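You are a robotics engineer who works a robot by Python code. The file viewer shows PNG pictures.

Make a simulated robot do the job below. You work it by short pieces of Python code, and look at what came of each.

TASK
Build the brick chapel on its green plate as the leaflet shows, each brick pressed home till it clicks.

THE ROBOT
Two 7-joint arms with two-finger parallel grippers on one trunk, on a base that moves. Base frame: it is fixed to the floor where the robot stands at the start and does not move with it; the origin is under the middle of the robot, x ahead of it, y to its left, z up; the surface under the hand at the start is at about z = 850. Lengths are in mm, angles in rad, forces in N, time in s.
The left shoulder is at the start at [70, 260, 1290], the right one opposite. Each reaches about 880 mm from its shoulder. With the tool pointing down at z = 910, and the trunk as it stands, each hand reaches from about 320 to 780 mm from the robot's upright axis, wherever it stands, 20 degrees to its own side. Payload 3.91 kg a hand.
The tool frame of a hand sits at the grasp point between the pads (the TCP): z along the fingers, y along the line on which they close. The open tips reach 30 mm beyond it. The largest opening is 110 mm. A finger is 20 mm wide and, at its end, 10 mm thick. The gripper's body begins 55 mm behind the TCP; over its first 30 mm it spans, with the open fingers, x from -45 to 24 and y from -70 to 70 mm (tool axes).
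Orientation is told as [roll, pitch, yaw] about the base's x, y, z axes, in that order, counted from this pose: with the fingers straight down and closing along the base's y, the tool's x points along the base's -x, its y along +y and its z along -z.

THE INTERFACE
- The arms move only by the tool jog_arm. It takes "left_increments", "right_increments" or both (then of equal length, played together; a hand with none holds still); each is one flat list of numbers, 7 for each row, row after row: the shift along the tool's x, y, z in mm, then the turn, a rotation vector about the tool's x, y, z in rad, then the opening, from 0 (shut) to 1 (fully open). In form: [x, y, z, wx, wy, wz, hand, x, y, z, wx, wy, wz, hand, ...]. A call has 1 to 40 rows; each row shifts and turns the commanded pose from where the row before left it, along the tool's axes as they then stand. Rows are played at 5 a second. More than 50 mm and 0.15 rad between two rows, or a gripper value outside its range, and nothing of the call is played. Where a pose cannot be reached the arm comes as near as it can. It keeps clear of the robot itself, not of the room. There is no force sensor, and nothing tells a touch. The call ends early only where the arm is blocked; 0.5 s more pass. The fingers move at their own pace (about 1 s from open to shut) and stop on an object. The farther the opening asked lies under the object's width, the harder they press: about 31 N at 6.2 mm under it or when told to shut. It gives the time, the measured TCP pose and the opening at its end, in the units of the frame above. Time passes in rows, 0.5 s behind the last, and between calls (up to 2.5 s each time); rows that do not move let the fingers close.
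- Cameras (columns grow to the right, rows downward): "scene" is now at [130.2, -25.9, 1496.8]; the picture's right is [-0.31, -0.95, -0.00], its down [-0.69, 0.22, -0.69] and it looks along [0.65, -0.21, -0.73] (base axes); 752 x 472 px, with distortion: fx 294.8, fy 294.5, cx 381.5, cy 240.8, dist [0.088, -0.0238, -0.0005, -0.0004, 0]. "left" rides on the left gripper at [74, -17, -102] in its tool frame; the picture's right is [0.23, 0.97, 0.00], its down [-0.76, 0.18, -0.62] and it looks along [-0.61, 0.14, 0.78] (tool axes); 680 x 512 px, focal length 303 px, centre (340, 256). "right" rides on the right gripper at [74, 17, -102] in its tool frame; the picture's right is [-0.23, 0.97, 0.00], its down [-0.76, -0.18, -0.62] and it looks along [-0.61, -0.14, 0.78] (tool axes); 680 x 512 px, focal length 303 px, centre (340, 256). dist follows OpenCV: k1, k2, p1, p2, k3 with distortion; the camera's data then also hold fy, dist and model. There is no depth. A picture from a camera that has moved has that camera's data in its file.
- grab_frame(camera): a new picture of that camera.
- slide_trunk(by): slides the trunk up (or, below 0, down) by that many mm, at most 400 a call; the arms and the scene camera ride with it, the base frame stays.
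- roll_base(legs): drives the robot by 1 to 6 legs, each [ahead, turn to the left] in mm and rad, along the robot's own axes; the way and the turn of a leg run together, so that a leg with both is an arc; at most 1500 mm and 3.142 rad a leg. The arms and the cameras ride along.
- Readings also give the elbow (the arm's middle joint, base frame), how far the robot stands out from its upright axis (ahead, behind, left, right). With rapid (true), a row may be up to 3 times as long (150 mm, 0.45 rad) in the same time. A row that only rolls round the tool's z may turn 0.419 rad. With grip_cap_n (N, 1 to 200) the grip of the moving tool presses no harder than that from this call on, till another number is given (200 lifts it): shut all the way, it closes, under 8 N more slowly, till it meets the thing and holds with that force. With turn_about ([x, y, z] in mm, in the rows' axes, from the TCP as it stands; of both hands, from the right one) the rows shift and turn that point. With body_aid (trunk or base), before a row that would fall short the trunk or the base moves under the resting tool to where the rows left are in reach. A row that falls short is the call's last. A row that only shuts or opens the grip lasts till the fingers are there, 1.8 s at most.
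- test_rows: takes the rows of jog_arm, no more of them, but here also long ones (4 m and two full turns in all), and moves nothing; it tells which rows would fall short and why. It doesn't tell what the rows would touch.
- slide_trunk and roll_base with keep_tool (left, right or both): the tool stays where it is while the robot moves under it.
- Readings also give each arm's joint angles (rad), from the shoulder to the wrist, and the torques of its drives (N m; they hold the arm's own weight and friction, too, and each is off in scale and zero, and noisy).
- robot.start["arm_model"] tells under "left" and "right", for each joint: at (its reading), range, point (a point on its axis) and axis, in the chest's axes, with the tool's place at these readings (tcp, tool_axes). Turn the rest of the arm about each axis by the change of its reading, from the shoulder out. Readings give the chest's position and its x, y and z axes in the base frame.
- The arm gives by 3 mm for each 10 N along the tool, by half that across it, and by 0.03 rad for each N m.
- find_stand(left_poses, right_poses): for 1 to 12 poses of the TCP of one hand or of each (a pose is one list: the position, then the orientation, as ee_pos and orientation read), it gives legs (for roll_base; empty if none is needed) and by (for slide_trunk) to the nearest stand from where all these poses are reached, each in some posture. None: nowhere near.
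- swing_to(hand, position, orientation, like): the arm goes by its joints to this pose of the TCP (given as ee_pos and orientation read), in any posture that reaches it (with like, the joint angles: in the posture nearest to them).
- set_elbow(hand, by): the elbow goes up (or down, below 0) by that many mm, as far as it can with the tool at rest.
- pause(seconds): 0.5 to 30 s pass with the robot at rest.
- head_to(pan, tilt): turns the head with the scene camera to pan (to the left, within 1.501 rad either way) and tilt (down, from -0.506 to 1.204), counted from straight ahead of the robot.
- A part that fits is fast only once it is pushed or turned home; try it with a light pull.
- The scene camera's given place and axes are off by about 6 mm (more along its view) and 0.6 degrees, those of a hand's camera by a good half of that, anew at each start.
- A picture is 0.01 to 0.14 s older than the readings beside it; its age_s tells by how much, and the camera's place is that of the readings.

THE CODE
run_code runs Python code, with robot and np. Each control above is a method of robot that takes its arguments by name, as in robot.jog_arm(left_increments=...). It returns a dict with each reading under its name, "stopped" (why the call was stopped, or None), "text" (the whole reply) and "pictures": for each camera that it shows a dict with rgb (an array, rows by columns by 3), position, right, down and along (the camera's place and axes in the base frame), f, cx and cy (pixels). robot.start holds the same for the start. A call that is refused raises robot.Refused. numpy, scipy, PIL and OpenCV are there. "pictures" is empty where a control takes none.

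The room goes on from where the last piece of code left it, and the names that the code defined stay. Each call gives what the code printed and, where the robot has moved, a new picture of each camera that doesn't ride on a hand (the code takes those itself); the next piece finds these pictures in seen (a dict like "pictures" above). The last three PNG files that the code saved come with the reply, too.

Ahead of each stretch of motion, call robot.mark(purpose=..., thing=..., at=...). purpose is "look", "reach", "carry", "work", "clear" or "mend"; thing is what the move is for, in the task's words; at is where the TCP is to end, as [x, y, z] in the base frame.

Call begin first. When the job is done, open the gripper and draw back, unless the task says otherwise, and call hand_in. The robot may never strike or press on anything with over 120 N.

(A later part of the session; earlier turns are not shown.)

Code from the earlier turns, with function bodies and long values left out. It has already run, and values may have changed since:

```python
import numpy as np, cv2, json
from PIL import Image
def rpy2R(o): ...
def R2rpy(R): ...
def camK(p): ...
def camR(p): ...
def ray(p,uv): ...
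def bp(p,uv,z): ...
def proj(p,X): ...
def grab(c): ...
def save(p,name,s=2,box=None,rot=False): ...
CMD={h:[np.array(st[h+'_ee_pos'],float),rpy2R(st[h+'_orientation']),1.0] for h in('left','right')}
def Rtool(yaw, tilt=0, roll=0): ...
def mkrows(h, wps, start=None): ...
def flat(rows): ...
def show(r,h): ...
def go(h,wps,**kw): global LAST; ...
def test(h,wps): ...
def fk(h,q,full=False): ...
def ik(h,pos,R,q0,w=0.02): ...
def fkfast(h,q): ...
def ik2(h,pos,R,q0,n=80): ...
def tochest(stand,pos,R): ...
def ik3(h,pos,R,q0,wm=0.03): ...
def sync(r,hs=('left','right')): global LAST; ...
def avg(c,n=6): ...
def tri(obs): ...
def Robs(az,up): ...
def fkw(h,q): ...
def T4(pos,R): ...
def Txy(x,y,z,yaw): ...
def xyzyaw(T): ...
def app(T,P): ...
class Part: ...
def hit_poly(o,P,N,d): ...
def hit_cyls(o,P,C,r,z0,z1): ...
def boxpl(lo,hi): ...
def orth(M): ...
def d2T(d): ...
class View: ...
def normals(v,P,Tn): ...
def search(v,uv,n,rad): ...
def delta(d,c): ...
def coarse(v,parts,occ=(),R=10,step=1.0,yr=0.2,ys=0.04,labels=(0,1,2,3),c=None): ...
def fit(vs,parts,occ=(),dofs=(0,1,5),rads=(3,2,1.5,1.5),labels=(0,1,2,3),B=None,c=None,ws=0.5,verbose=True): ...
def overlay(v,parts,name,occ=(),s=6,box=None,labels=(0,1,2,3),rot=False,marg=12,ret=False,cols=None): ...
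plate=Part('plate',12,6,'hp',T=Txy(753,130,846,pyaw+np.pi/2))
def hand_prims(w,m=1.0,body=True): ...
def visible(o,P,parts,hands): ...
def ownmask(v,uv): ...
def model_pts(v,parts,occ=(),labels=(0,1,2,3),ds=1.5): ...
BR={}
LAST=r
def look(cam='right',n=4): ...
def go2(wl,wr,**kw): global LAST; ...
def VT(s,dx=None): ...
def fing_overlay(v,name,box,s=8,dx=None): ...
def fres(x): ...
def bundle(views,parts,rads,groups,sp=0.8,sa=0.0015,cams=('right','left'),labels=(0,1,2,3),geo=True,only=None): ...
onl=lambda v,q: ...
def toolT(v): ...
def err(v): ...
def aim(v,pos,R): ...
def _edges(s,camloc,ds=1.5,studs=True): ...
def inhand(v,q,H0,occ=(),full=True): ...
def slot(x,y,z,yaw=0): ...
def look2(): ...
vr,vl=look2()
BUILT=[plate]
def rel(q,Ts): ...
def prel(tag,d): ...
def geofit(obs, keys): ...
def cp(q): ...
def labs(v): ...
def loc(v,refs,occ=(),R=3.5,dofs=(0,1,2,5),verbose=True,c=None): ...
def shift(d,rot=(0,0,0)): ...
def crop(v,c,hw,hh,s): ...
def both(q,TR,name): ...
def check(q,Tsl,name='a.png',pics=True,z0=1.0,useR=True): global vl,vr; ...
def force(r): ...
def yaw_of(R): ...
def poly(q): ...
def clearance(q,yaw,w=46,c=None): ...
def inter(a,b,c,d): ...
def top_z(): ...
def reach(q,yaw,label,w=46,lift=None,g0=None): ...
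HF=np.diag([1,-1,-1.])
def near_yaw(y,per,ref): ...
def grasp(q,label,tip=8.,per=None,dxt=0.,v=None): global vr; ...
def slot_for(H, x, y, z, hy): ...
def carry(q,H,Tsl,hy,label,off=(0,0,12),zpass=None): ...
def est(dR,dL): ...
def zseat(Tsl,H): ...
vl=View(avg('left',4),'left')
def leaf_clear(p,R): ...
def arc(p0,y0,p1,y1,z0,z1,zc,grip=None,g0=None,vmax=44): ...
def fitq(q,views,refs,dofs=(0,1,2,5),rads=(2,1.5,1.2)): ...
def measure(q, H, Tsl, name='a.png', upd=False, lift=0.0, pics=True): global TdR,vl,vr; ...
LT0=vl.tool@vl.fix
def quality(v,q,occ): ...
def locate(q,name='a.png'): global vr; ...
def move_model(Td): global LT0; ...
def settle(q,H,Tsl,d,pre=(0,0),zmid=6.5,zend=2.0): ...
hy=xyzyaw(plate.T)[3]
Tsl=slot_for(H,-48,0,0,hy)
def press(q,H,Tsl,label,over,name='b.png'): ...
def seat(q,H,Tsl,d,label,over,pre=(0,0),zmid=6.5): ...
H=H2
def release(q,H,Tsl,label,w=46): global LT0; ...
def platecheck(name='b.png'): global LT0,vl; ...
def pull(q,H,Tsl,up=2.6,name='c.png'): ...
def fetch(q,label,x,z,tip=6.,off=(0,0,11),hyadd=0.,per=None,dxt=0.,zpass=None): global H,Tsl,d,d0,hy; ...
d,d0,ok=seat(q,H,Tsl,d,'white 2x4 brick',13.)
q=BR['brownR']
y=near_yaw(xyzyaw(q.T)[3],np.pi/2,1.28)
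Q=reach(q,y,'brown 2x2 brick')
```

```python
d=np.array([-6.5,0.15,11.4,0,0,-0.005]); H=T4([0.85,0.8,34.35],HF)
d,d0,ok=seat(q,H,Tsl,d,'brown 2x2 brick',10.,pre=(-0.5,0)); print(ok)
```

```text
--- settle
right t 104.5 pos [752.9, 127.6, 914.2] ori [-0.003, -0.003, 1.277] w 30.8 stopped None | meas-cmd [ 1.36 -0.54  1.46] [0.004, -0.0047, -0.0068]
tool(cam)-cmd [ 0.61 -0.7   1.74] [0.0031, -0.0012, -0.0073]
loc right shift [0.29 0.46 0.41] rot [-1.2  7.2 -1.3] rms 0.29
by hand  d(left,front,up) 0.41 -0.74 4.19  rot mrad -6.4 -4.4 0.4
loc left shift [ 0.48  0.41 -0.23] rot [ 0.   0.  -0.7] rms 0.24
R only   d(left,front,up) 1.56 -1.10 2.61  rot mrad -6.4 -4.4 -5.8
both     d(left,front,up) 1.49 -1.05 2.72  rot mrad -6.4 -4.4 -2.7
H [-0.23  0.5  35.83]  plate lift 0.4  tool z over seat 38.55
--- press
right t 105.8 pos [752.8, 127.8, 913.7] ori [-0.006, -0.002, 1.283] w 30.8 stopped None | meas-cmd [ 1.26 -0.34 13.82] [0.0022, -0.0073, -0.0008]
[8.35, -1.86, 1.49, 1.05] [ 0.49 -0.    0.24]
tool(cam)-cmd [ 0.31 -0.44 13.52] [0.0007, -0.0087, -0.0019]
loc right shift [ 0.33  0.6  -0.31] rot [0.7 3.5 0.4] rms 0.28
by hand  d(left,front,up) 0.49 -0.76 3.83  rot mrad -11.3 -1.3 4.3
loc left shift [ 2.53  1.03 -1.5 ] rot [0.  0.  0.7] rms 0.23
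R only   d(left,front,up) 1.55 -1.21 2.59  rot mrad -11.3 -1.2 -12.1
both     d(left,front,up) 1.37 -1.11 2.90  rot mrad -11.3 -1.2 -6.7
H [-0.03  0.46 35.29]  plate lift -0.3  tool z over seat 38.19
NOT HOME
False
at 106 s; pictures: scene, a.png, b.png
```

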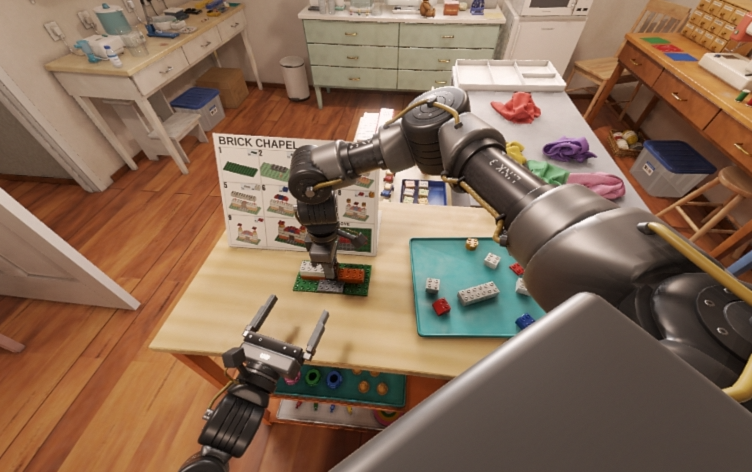

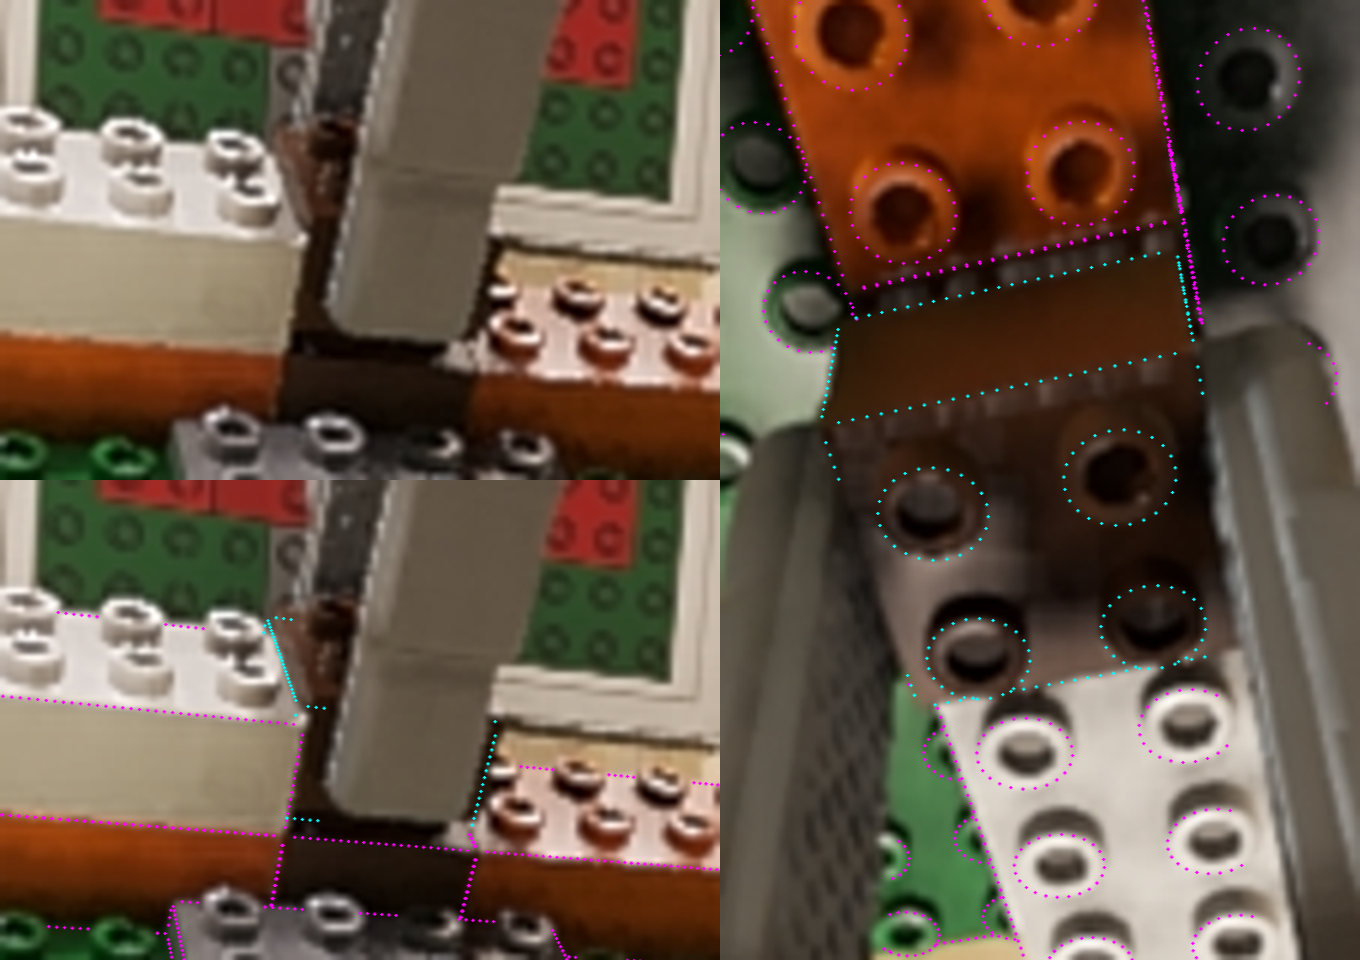

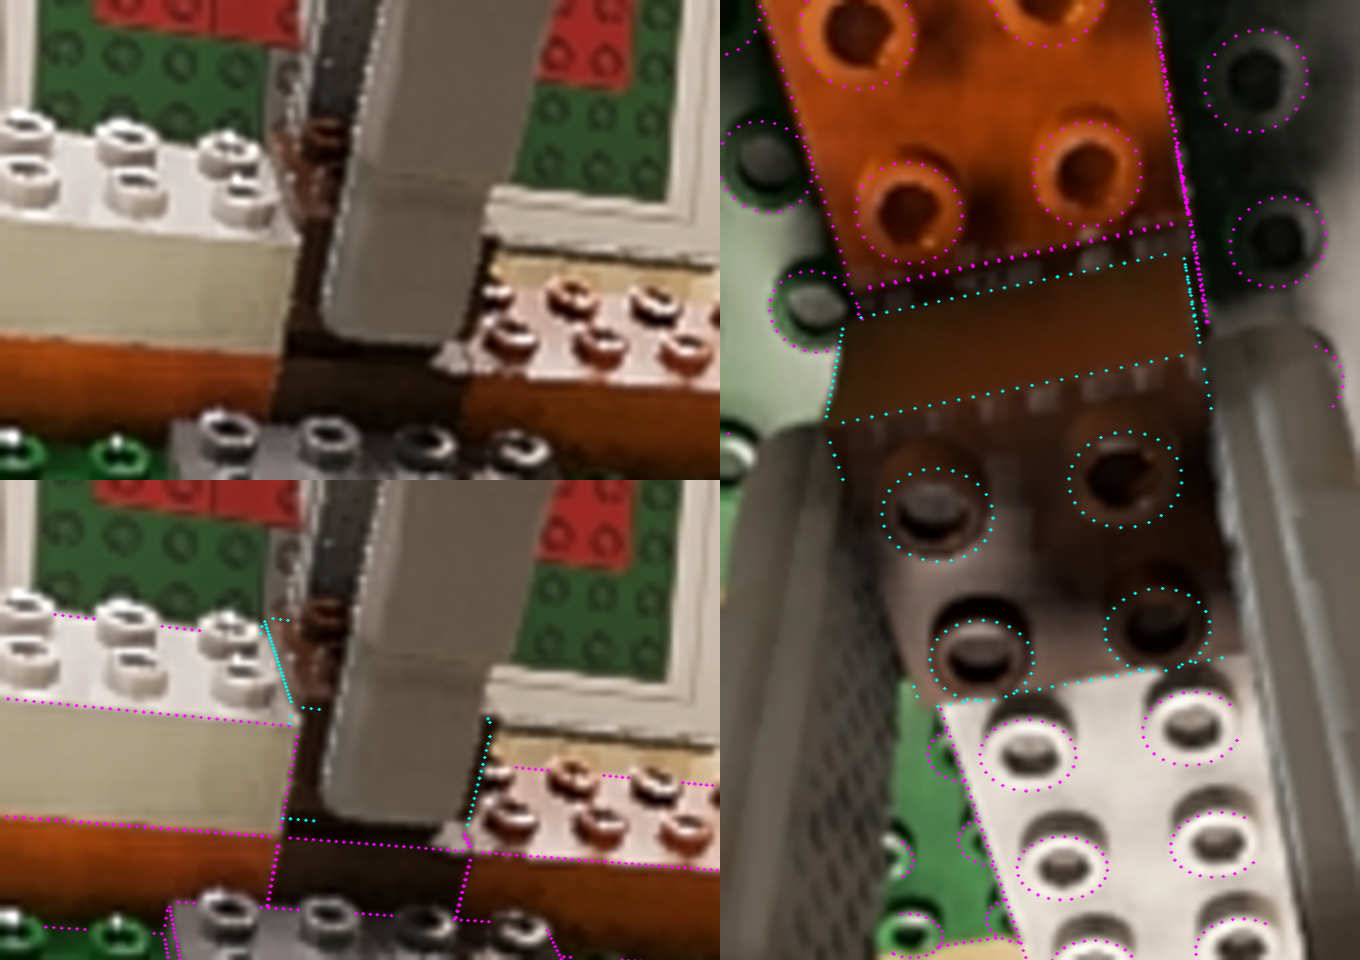

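```python
H=T4([1.1,0.7,33.9],HF)
p=CMD['right'][0].copy(); p[2]=zseat(Tsl,H)+5.6
robot.mark(purpose='mend',thing='brown 2x2 brick',at=[*p[:2],zseat(Tsl,H)])
r=go('right',[(p,None,None,5),(p+plate.T[:3,:3]@[-0.25,0.7,0],None,None,5)])
d,d0,H2=measure(q,H,Tsl)
def edgeprofile(name='b.png'):
    save(vr.p,name,9,(290,130,410,270))
edgeprofile()
```

```text
right t 107.2 pos [752.3, 128.2, 915.3] ori [0.001, -0.002, 1.286] w 30.8 stopped None | meas-cmd [1.51 0.09 0.27] [0.0042, -0.0006, 0.0022]
tool(cam)-cmd [ 1.51  1.55 -0.15] [0.0019, -0.0008, 0.0018]
loc right shift [ 1.42  2.52 -0.07] rot [1.6 6.8 0.9] rms 0.29
by hand  d(left,front,up) 0.05 0.14 5.52  rot mrad -6.9 -0.2 7.4
loc left shift [ 0.31  0.76 -0.46] rot [ 0.   0.  -0.3] rms 0.23
R only   d(left,front,up) 1.38 -0.11 3.89  rot mrad -6.9 -0.1 -15.2
both     d(left,front,up) 1.77 -0.27 3.36  rot mrad -6.9 -0.1 -12.8
H [-0.62  0.29 36.07]  plate lift -0.1  tool z over seat 39.42
at 107 s; pictures: scene, a.png, b.png
```

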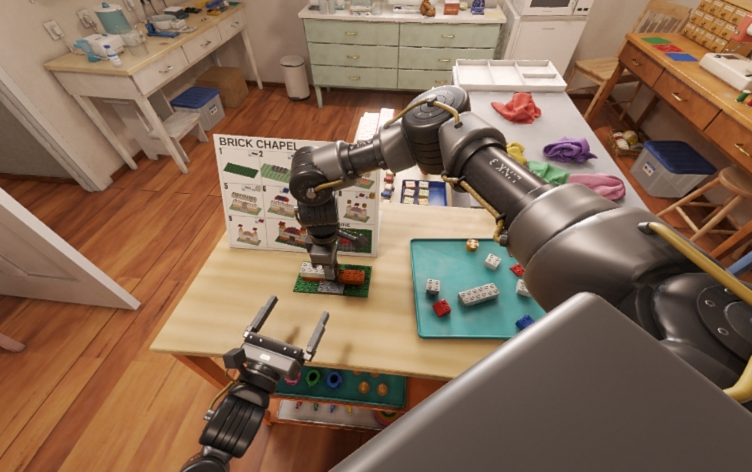

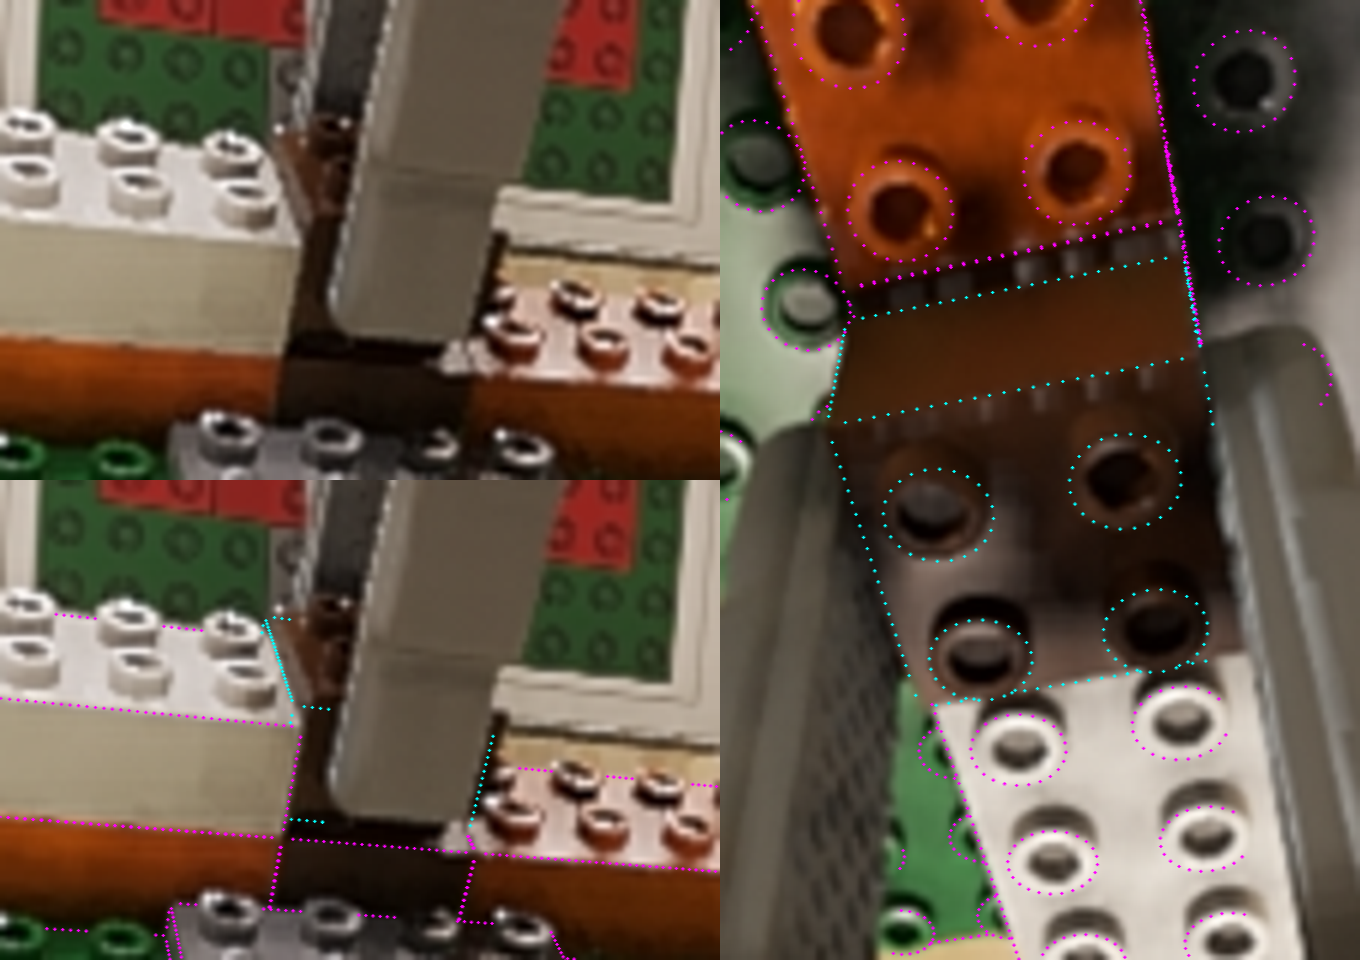

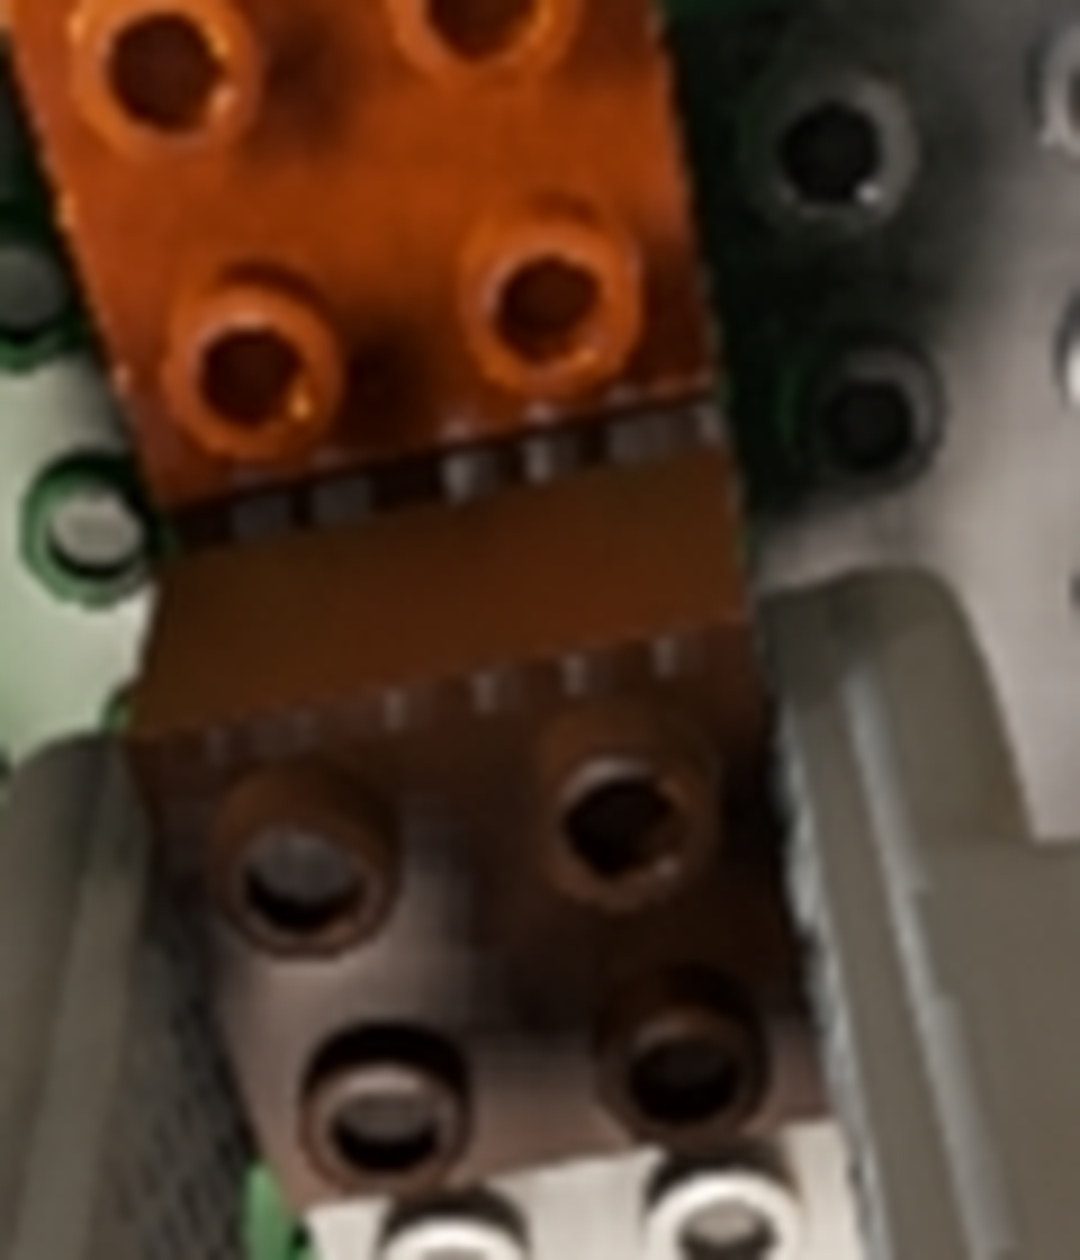

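```python
def gam(a,g=0.6): return (255*(a.astype(np.float32)/255)**g).clip(0,255).astype(np.uint8)
refs=[x for x in BUILT]
c=Tsl[:3,3]+[0,0,10]; u=vl.proj(c)[0]; box=(int(u[0])-28,int(u[1])-30,int(u[0])+28,int(u[1])+30)
pv=vl.p; vl.p=dict(pv); vl.p['rgb']=gam(pv['rgbf'])
q.T=toolT(vr)@H
A=overlay(vl,refs+[q],'',s=13,box=box,labels=(0,1,2),ret=True,cols=[(255,0,255)]*len(refs)+[(0,255,255)]); A0=np.array(Image.fromarray(vl.p['rgb']).crop(box).resize((A.shape[1],A.shape[0]),Image.LANCZOS)); vl.p=pv
Image.fromarray(np.hstack([A0,A])).save('a.png')
pv=vr.p; vr.p=dict(pv); vr.p['rgb']=gam(pv['rgbf']); overlay(vr,refs+[q],'b.png',s=9,box=(290,150,400,275),cols=[(255,0,255)]*len(refs)+[(0,255,255)]); vr.p=pv
for dofs in((0,1,2,5),(0,1,2,4,5),range(6)):
    q.T=toolT(vr)@H; fitq(q,[vr,vl],[],dofs); prel('both no occ',rel(q,Tsl))
    q.T=toolT(vr)@H; fitq(q,[vr],[],dofs); prel('R no occ',rel(q,Tsl))
```

```text
both no occ d(left,front,up) 0.24 0.35 6.05  rot mrad -6.9 -0.2 6.0
R no occ d(left,front,up) 1.38 -0.11 3.89  rot mrad -6.9 -0.1 -15.2
both no occ d(left,front,up) 0.25 0.35 6.04  rot mrad -6.9 -0.6 6.1
R no occ d(left,front,up) 1.19 -0.11 3.92  rot mrad -6.8 13.1 -13.6
both no occ d(left,front,up) 0.60 0.77 5.57  rot mrad 32.7 -21.3 15.3
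R no occ d(left,front,up) 1.19 0.27 4.05  rot mrad 19.8 7.4 1.4
at 107 s; pictures: a.png, b.png
```

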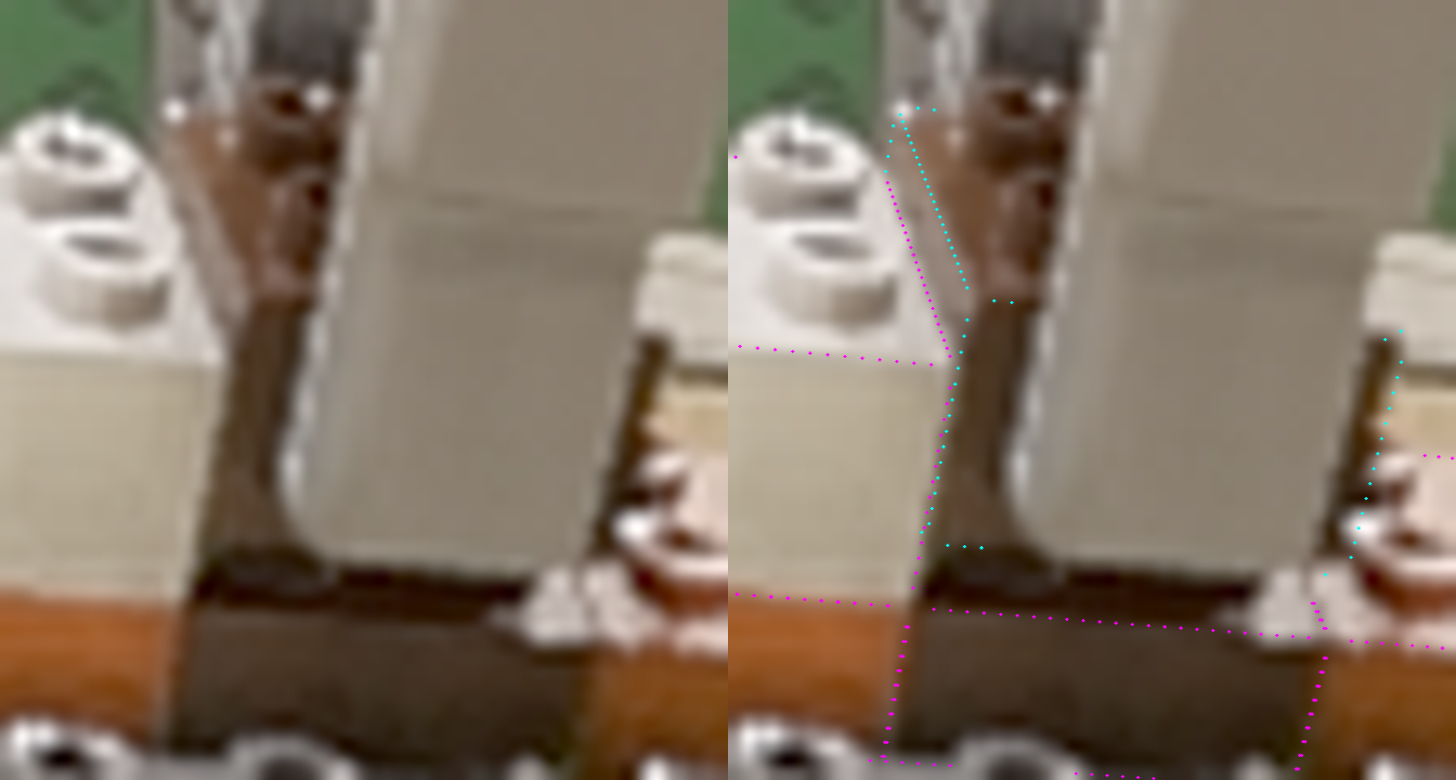

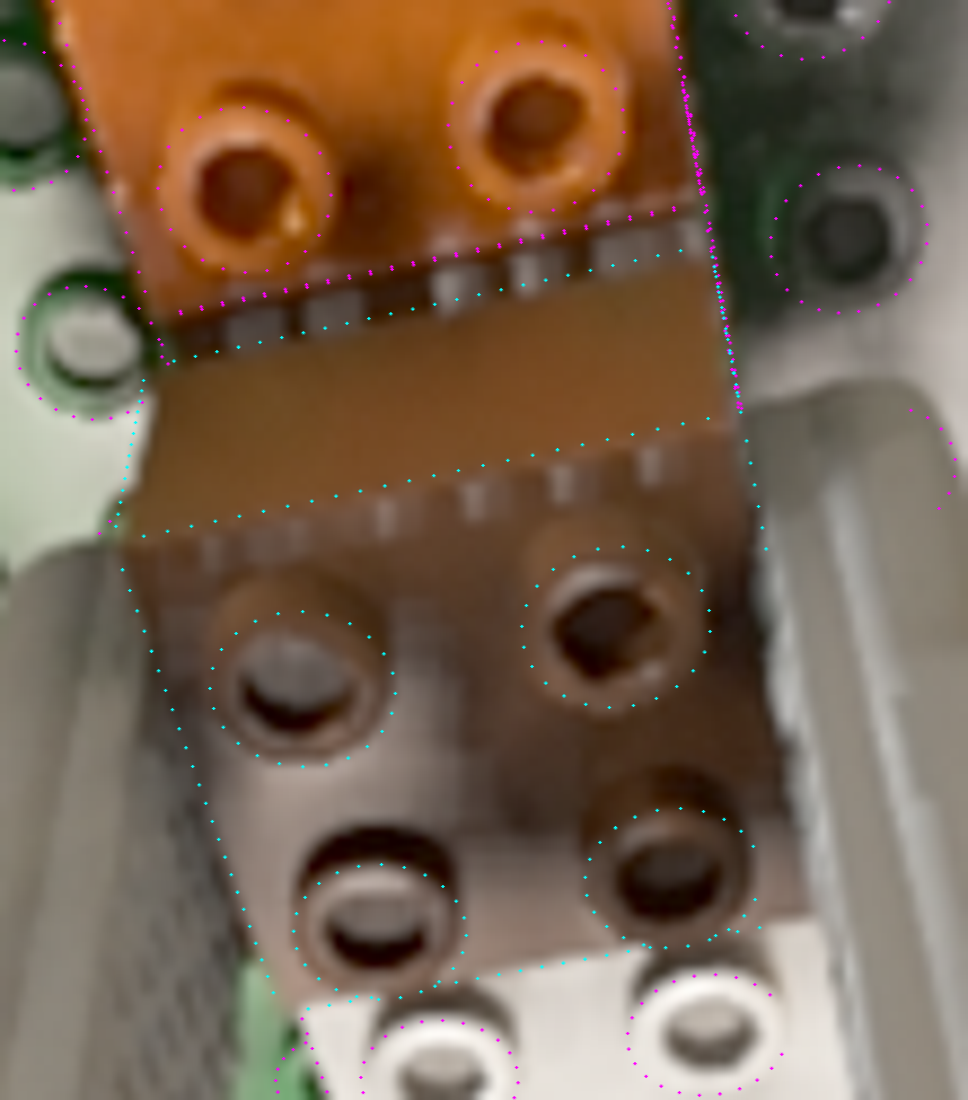

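```python
p,R=shift([-0.1,0.0,-3.5]); p2=p.copy(); p2[2]=zseat(Tsl,H)-10
r=go('right',[(p,R,None,1.7),(p2,R,None,3)]); print(r['right_joint torques'][:4])
d,d0,_=measure(q,H,Tsl)
if d0[2]<1.0: d,d0,_=pull(q,H,Tsl)
```

```text
right t 109.0 pos [753.3, 127.5, 909.4] ori [-0.01, -0.004, 1.286] w 30.8 stopped None | meas-cmd [ 2.53 -0.51  9.97] [0.003, -0.0117, 0.0022]
[11.94, -0.93, 2.45, 0.36]
tool(cam)-cmd [0.69 0.83 9.72] [0.0007, -0.0125, -0.0006]
loc right shift [ 1.01  1.67 -0.26] rot [-0.5  4.6  2.3] rms 0.29
by hand  d(left,front,up) -0.00 0.07 -0.03  rot mrad -15.7 -3.8 3.6
loc left shift [ 2.11  1.21 -1.13] rot [0.  0.  2.3] rms 0.23
R only   d(left,front,up) -0.17 0.32 0.71  rot mrad -15.7 -3.7 -4.7
both     d(left,front,up) 0.11 0.30 0.43  rot mrad -15.7 -3.8 -1.7
H [ 0.98  0.93 33.44]  plate lift -0.3  tool z over seat 33.88
right t 110.1 pos [751.9, 129.3, 911.9] ori [0.0, -0.002, 1.286] w 30.8 stopped None | meas-cmd [ 1.13  1.29 -0.13] [0.0039, -0.0016, 0.0022]
tool(cam)-cmd [0.87 0.35 0.89] [-0.0007, -0.0011, 0.0034]
loc right shift [0.59 1.09 1.3 ] rot [-3.9 11.4  4.9] rms 0.29
by hand  d(left,front,up) -0.02 0.02 -0.00  rot mrad -10.7 -4.5 4.9
loc left shift [0.31 0.69 0.2 ] rot [0.  0.  9.1] rms 0.23
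R only   d(left,front,up) -0.23 0.24 0.76  rot mrad -10.7 -4.5 -2.8
both     d(left,front,up) 0.21 0.16 0.24  rot mrad -10.7 -4.5 -3.2
H [ 0.87  0.84 33.66]  plate lift 3.5  tool z over seat 33.91
at 110 s; pictures: scene, a.png, c.png
```

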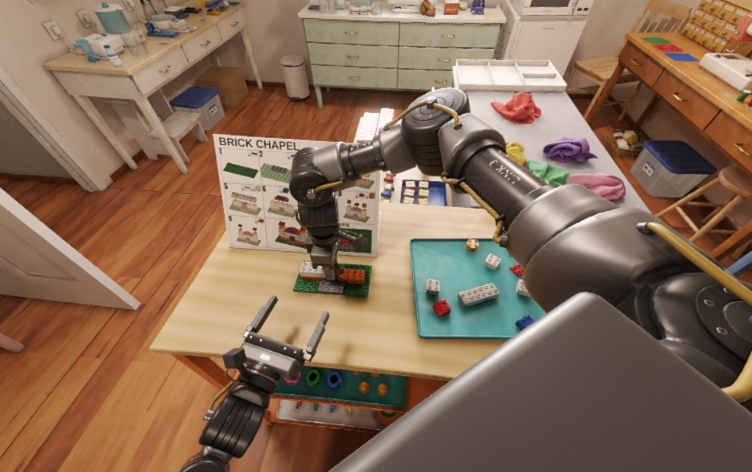

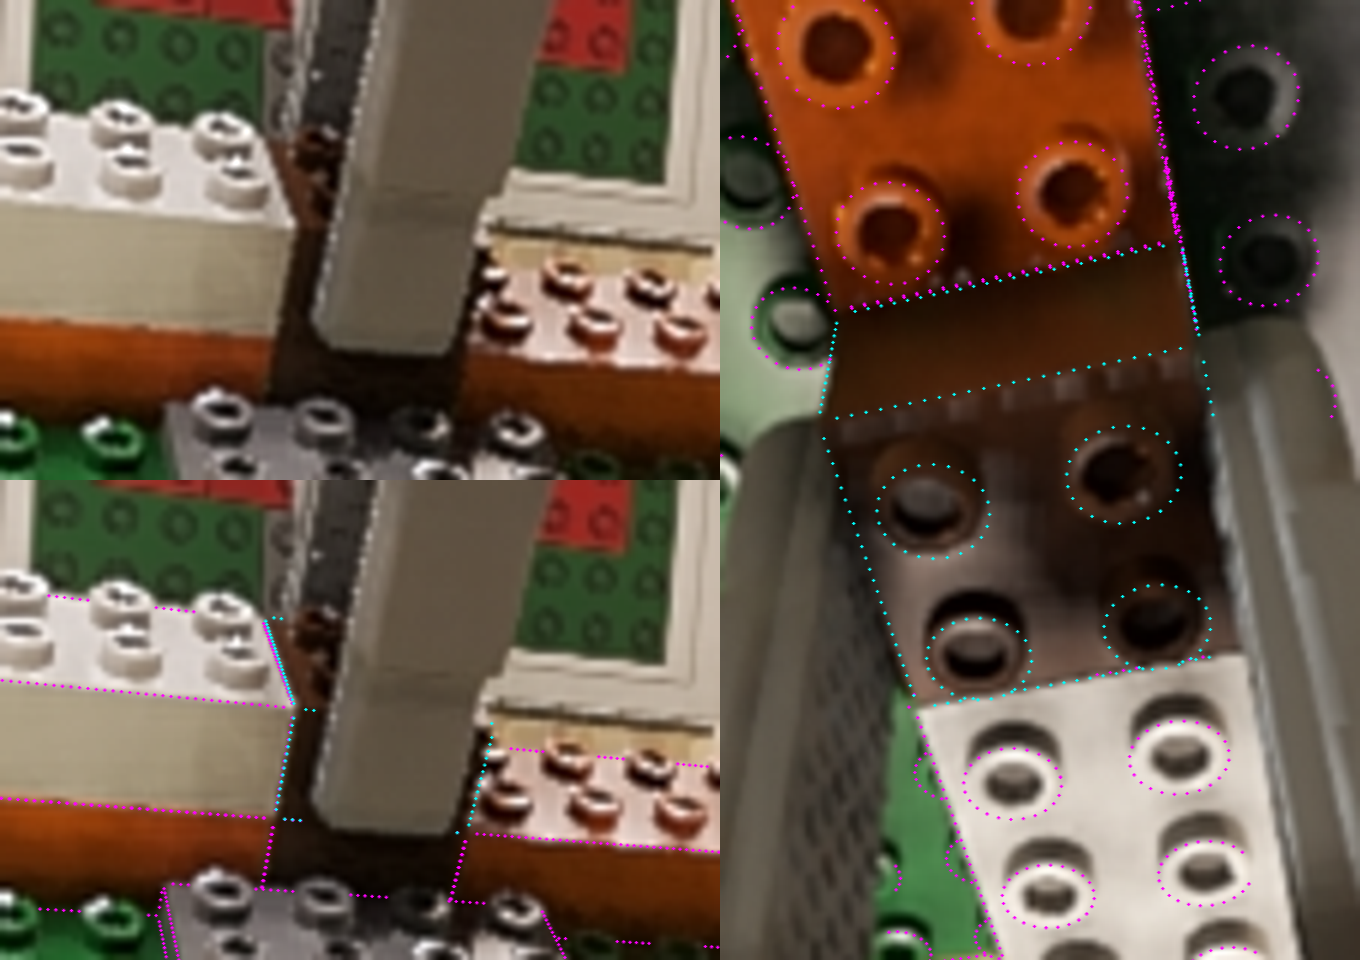

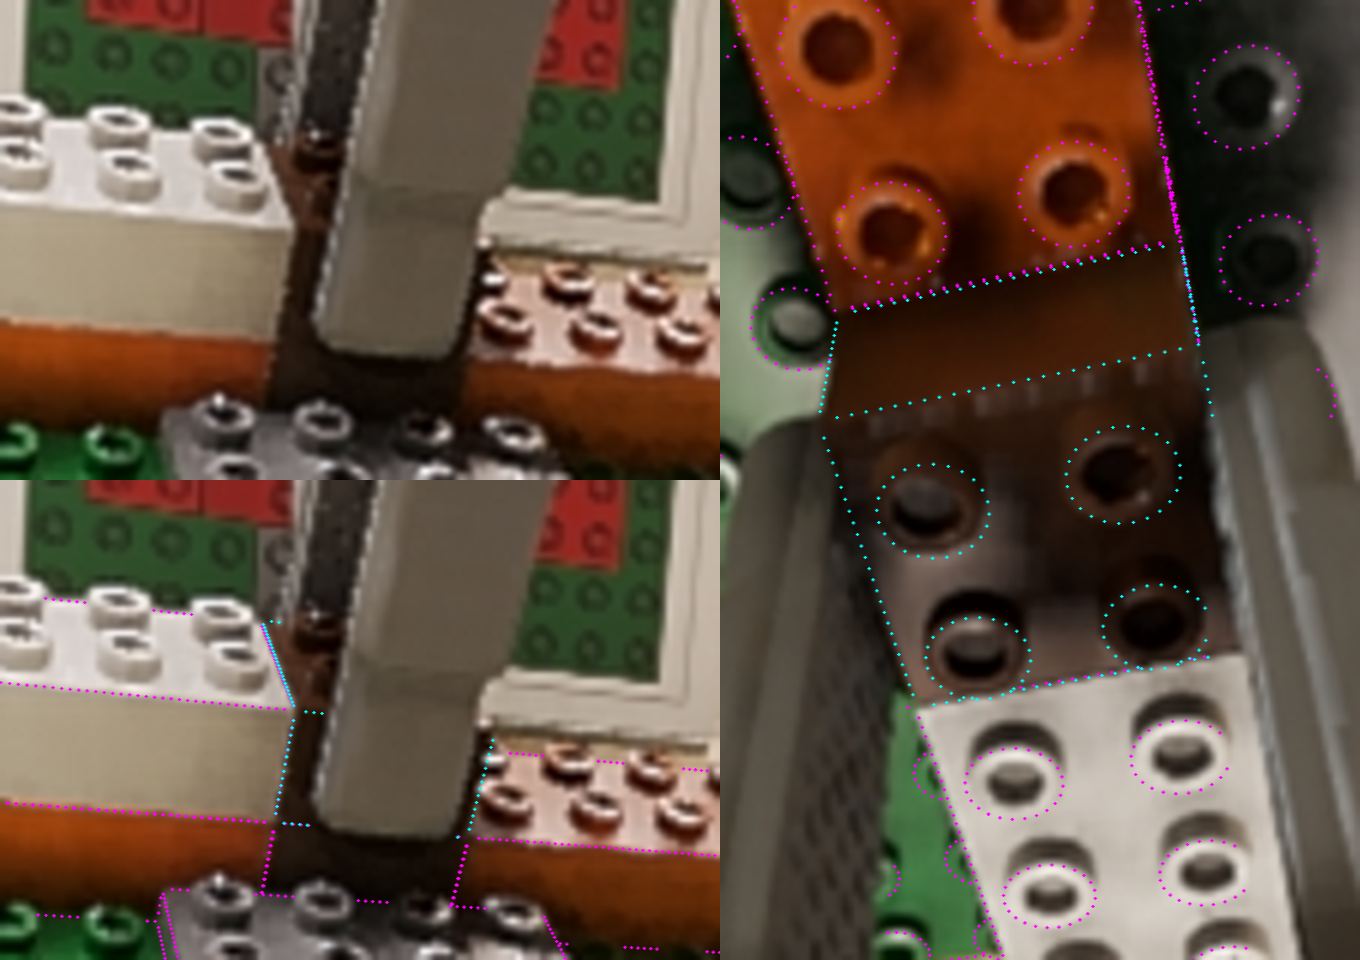

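```python
def score(v,q,refs):
    P,Tn,L,I=model_pts(v,[q],refs,labs(v),1.2)
    if len(P)==0: return 0
    uv,n=normals(v,P,Tn); gr=np.linalg.norm(v.samp(uv+0.7*n)-v.samp(uv-0.7*n),axis=-1); w=np.where(L>=3,0.3,1)
    return (np.sqrt(np.minimum(gr,60))*w).sum()/w.sum()
def estH(q,H,refs):
    H=H.copy(); H[1,3]=0.62; Tt=toolT(vr); best=(-1,)
    for t in np.arange(-2.5,2.51,0.5):
        for e in(-0.6,-0.3,0,0.3,0.6):
            Hc=H.copy(); Hc[:3,3]+=[-0.6*t+e,0,t]; q.T=Tt@Hc; sc=score(vr,q,refs)+score(vl,q,refs)
            if sc>best[0]: best=(sc,Hc)
    q.T=Tt@best[1]; fitq(q,[vr,vl],refs,dofs=(0,2),rads=(1.5,1.2,1.2)); H2=np.linalg.inv(Tt)@q.T
    print('H grasp',H[:3,3],'search',best[1][:3,3],'fit',H2[:3,3]); return H2
def measure(q,H,Tsl,name='a.png',upd=False,lift=0.,pics=True):
    global vr,vl,TdR
    vr,vl=look2(); refs=[x for x in BUILT if x is not q]
    vr.fix=np.linalg.inv(vr.tool)@T4([0,0,-lift],np.eye(3))@vr.tool
    q.T=toolT(vr)@H; TdR=loc(vr,refs,[q],dofs=range(6),R=3.5)
    q.T=toolT(vr)@H
    Tl=LT0.copy(); Tl[2,3]-=lift; vl.fix=np.linalg.inv(vl.tool)@Tl
    vl.other=(toolT(vr),vr.w); TdL=loc(vl,refs,[q],R=2.8)
    if upd: H=estH(q,H,refs)
    q.T=toolT(vr)@H; d0=rel(q,Tsl); prel('by hand ',d0); T=q.T.copy()
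    fitq(q,[vr,vl],refs,rads=(1.5,1.2)); d=rel(q,Tsl); prel('both    ',d); q.T=T
    print('plate lift R %.1f L %.1f'%(lift+app(TdR,Tsl[:3,3])[2]-Tsl[2,3],lift+app(TdL,Tsl[:3,3])[2]-Tsl[2,3]),'quality plate %.2f brick R %.2f L %.2f'%(quality(vr,plate,refs+[q]),quality(vr,q,refs),quality(vl,q,refs)))
    if pics: both(q,q.T.copy(),name)
    return d,d0,H
def fetch(q,label,x,z,tip=6.,off=(0,0,11),hyadd=0.,per=None,dxt=0.,zpass=None):
    global H,Tsl,d,d0,hy
    H=grasp(q,label,tip,per,dxt)
    assert 29<LAST['right_grip_width']<33
    platecheck(name='/tmp/pc.png'); hy=xyzyaw(plate.T)[3]+hyadd
    Tsl=slot_for(H,x,0,z,hy)
    carry(q,H,Tsl,hy,label,off,zpass)
    d,d0,H=measure(q,H,Tsl,upd=True)
def seat(q,H,Tsl,d0,label,over,pre=(0,0),tol=0.3):
    print('--- above the studs')
    p1,R=shift([-d0[0]+pre[0],-d0[1]+pre[1],7.6-d0[2]],[0,0,-d0[5]]); p2,_=shift([-d0[0]+0.5*pre[0],-d0[1]+0.5*pre[1],5.9-d0[2]])
    go('right',[(p1,R,None,5),(p2,R,None,3)]); d,d0,_=measure(q,H,Tsl,pics=False)
    for it in range(3):
        if max(abs(d0[0]),abs(d0[1]))<=(tol if it==0 else 0.4): break
        print('--- trim'); k=0.85
        p1,R=shift([-k*d0[0],-k*d0[1],min(0,5.3-d0[2]) if d0[2]>4.9 else 5.3-d0[2]],[0,0,-d0[5]*(abs(d0[5])>0.006)]); go('right',[(p1,R,None,3)]); d,d0,_=measure(q,H,Tsl,pics=False)
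    else:
        if max(abs(d0[0]),abs(d0[1]))>0.4: print('NOT LINED UP'); both(q,q.T.copy(),'a.png'); return d,d0,False
    print('--- press'); p,R=shift([-0.5*d0[0],-0.5*d0[1],2.2-d0[2]]); p2=p.copy(); p2[2]=zseat(Tsl,H)-over
    robot.mark(purpose='work',thing=label,at=[*p[:2],zseat(Tsl,H)])
    r=go('right',[(p,R,None,1.8),(p2,R,None,3.0)]); print(r['right_joint torques'][:4],force(r)[:3]); d,d0,_=measure(q,H,Tsl,'b.png',pics=False)
    if not(d0[2]<1.0): print('NOT HOME'); both(q,q.T.copy(),'b.png'); return d,d0,False
    print('--- pull'); d,d0,_=pull(q,H,Tsl)
    return d,d0,d0[2]<1.1
def nextbrick(name,label,ref=1.28,per=None,w=46):
    global q,Q
    q=BR[name]; per=per or (np.pi if (q.nx>2 or q.kind=='slope') else np.pi/2)
    y=near_yaw(xyzyaw(q.T)[3],per,ref); print('hand yaw %.2f'%y,clearance(q,y,w)); Q=reach(q,y,label,w); print(LAST['right_joint angles']); platecheck()
release(q,H,Tsl,'brown 2x2 brick')
nextbrick('white24far','white 2x4 brick')
```

```text
right t 111.7 pos [752.1, 126.8, 938.8] ori [-0.002, -0.002, 1.286] w 45.8 stopped None | meas-cmd [ 1.33 -1.21  1.57] [0.0034, -0.0035, 0.0022]
plate now [750.508, 127.1839, 850.1343, 1.2794]
hand yaw 1.75 ((48.0, 'yellowR'), 47.4)
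bow 0 leaflet clearance 66 rows 23
right t 116.8 pos [668.8, -533.3, 920.7] ori [0.004, -0.001, 1.751] w 45.8 stopped None | meas-cmd [1.35 1.1  2.1 ] [0.0003, 0.0041, 0.0011]
tool(cam)-cmd [0.3  1.77 0.75] [0.0008, 0.0039, 0.0001]
fit white24far xyz [ 667.44 -534.66  854.73] yaw 1.7300 n 418 w 195 rms 0.21 sd [0.02 0.06 0.12 0.03]
moved [-0.01 -0.26 -0.27] quality 0.81
[1.651, 1.625, -2.084, 1.243, -1.161, 0.133, -0.188]
loc left shift [-0.22 -0.    0.24] rot [0.  0.  2.1] rms 0.23
left cam minus model [ 0.19  2.   -0.08] quality {'orangeR': 0.66, 'white24near': 0.81, 'brownR': 0.7}
at 117 s; pictures: scene, a.png, b.png
```

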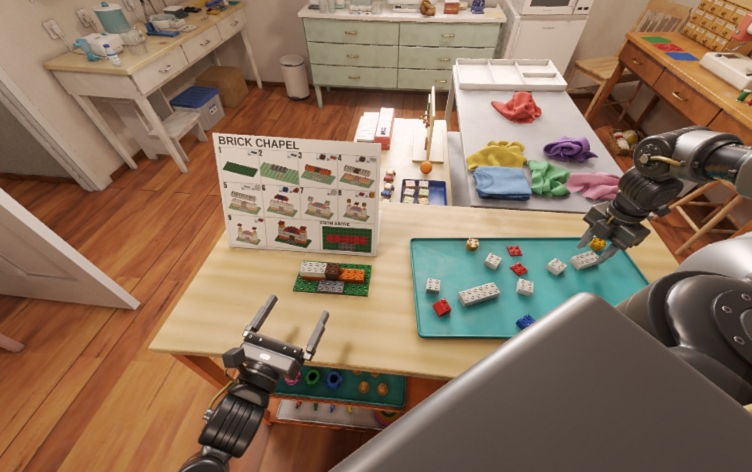

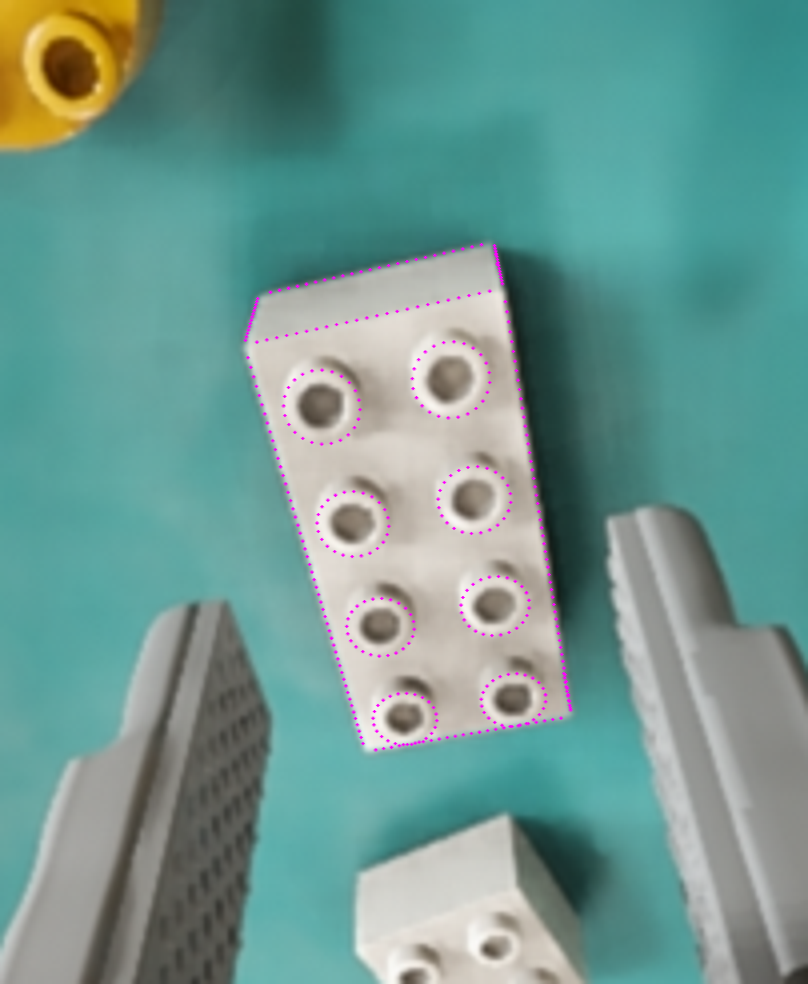

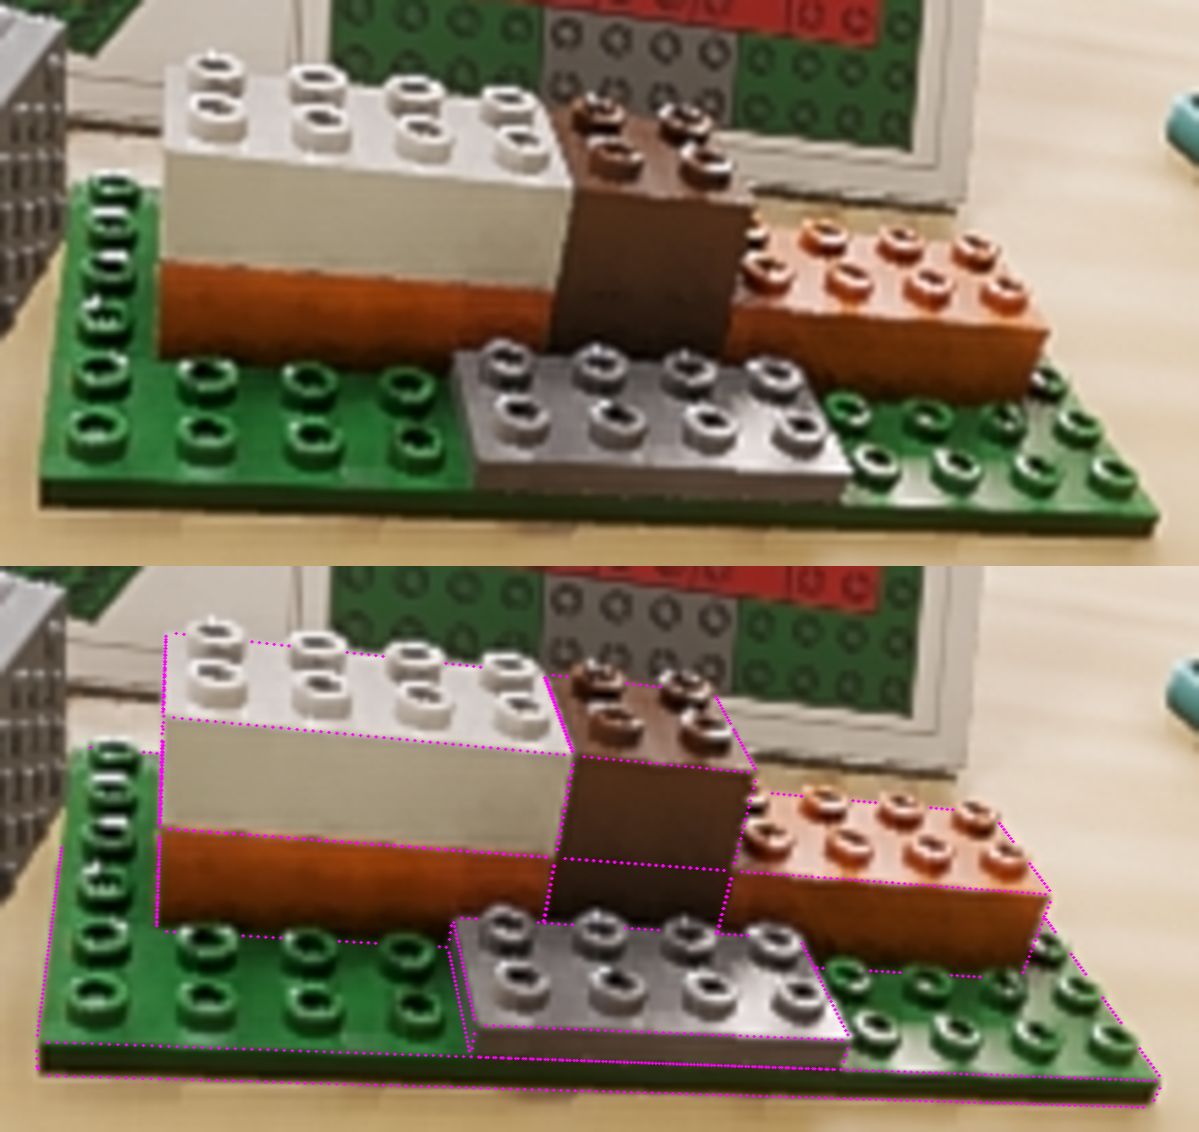

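```python
assert Q>0.55
fetch(q,'white 2x4 brick',-48,19.2,tip=6.5,off=(-4.5,0,11))
```

```text
right t 118.7 pos [667.6, -536.3, 888.7] ori [-0.002, -0.002, 1.728] w 30.8 stopped None | meas-cmd [ 0.95  0.2  -1.78] [0.0031, 0.0022, -0.0019]
tool(cam)-cmd [-0.66 -0.47 -1.18] [0.0021, 0.0036, -0.0013]
in hand [-0.76  0.45 35.23] rot [0.0, 0.0, 0.0058] rms 0.24
loc left shift [ 0.3  -0.09 -0.24] rot [0.  0.  0.3] rms 0.23
left cam minus model [ 0.44  1.98 -0.24] quality {'orangeR': 0.69, 'white24near': 0.82, 'brownR': 0.68}
bow 0 leaflet clearance 61 rows 22
right t 124.0 pos [737.2, 76.7, 920.8] ori [0.0, 0.003, 1.286] w 30.8 stopped None | meas-cmd [ 1.05  0.36 -0.96] [-0.0009, -0.0002, 0.0008]
tool(cam)-cmd [ 1.3   0.23 -0.78] [-0.0018, 0.0009, 0.0002]
loc right shift [ 0.46  0.65 -0.47] rot [6.7 5.8 3.3] rms 0.24
loc left shift [-0.17 -0.05  0.54] rot [0. 0. 1.] rms 0.23
H grasp [-0.76  0.62 35.23] search [-0.76  0.62 35.23] fit [-0.72  0.62 35.06]
by hand  d(left,front,up) -4.25 -0.69 11.10  rot mrad -6.8 9.0 -3.1
both     d(left,front,up) -4.23 -0.80 11.04  rot mrad -6.8 9.0 -3.6
plate lift R -0.7 L 0.5 quality plate 0.66 brick R 0.76 L 0.70
at 124 s; pictures: scene, pc.png, a.png
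```

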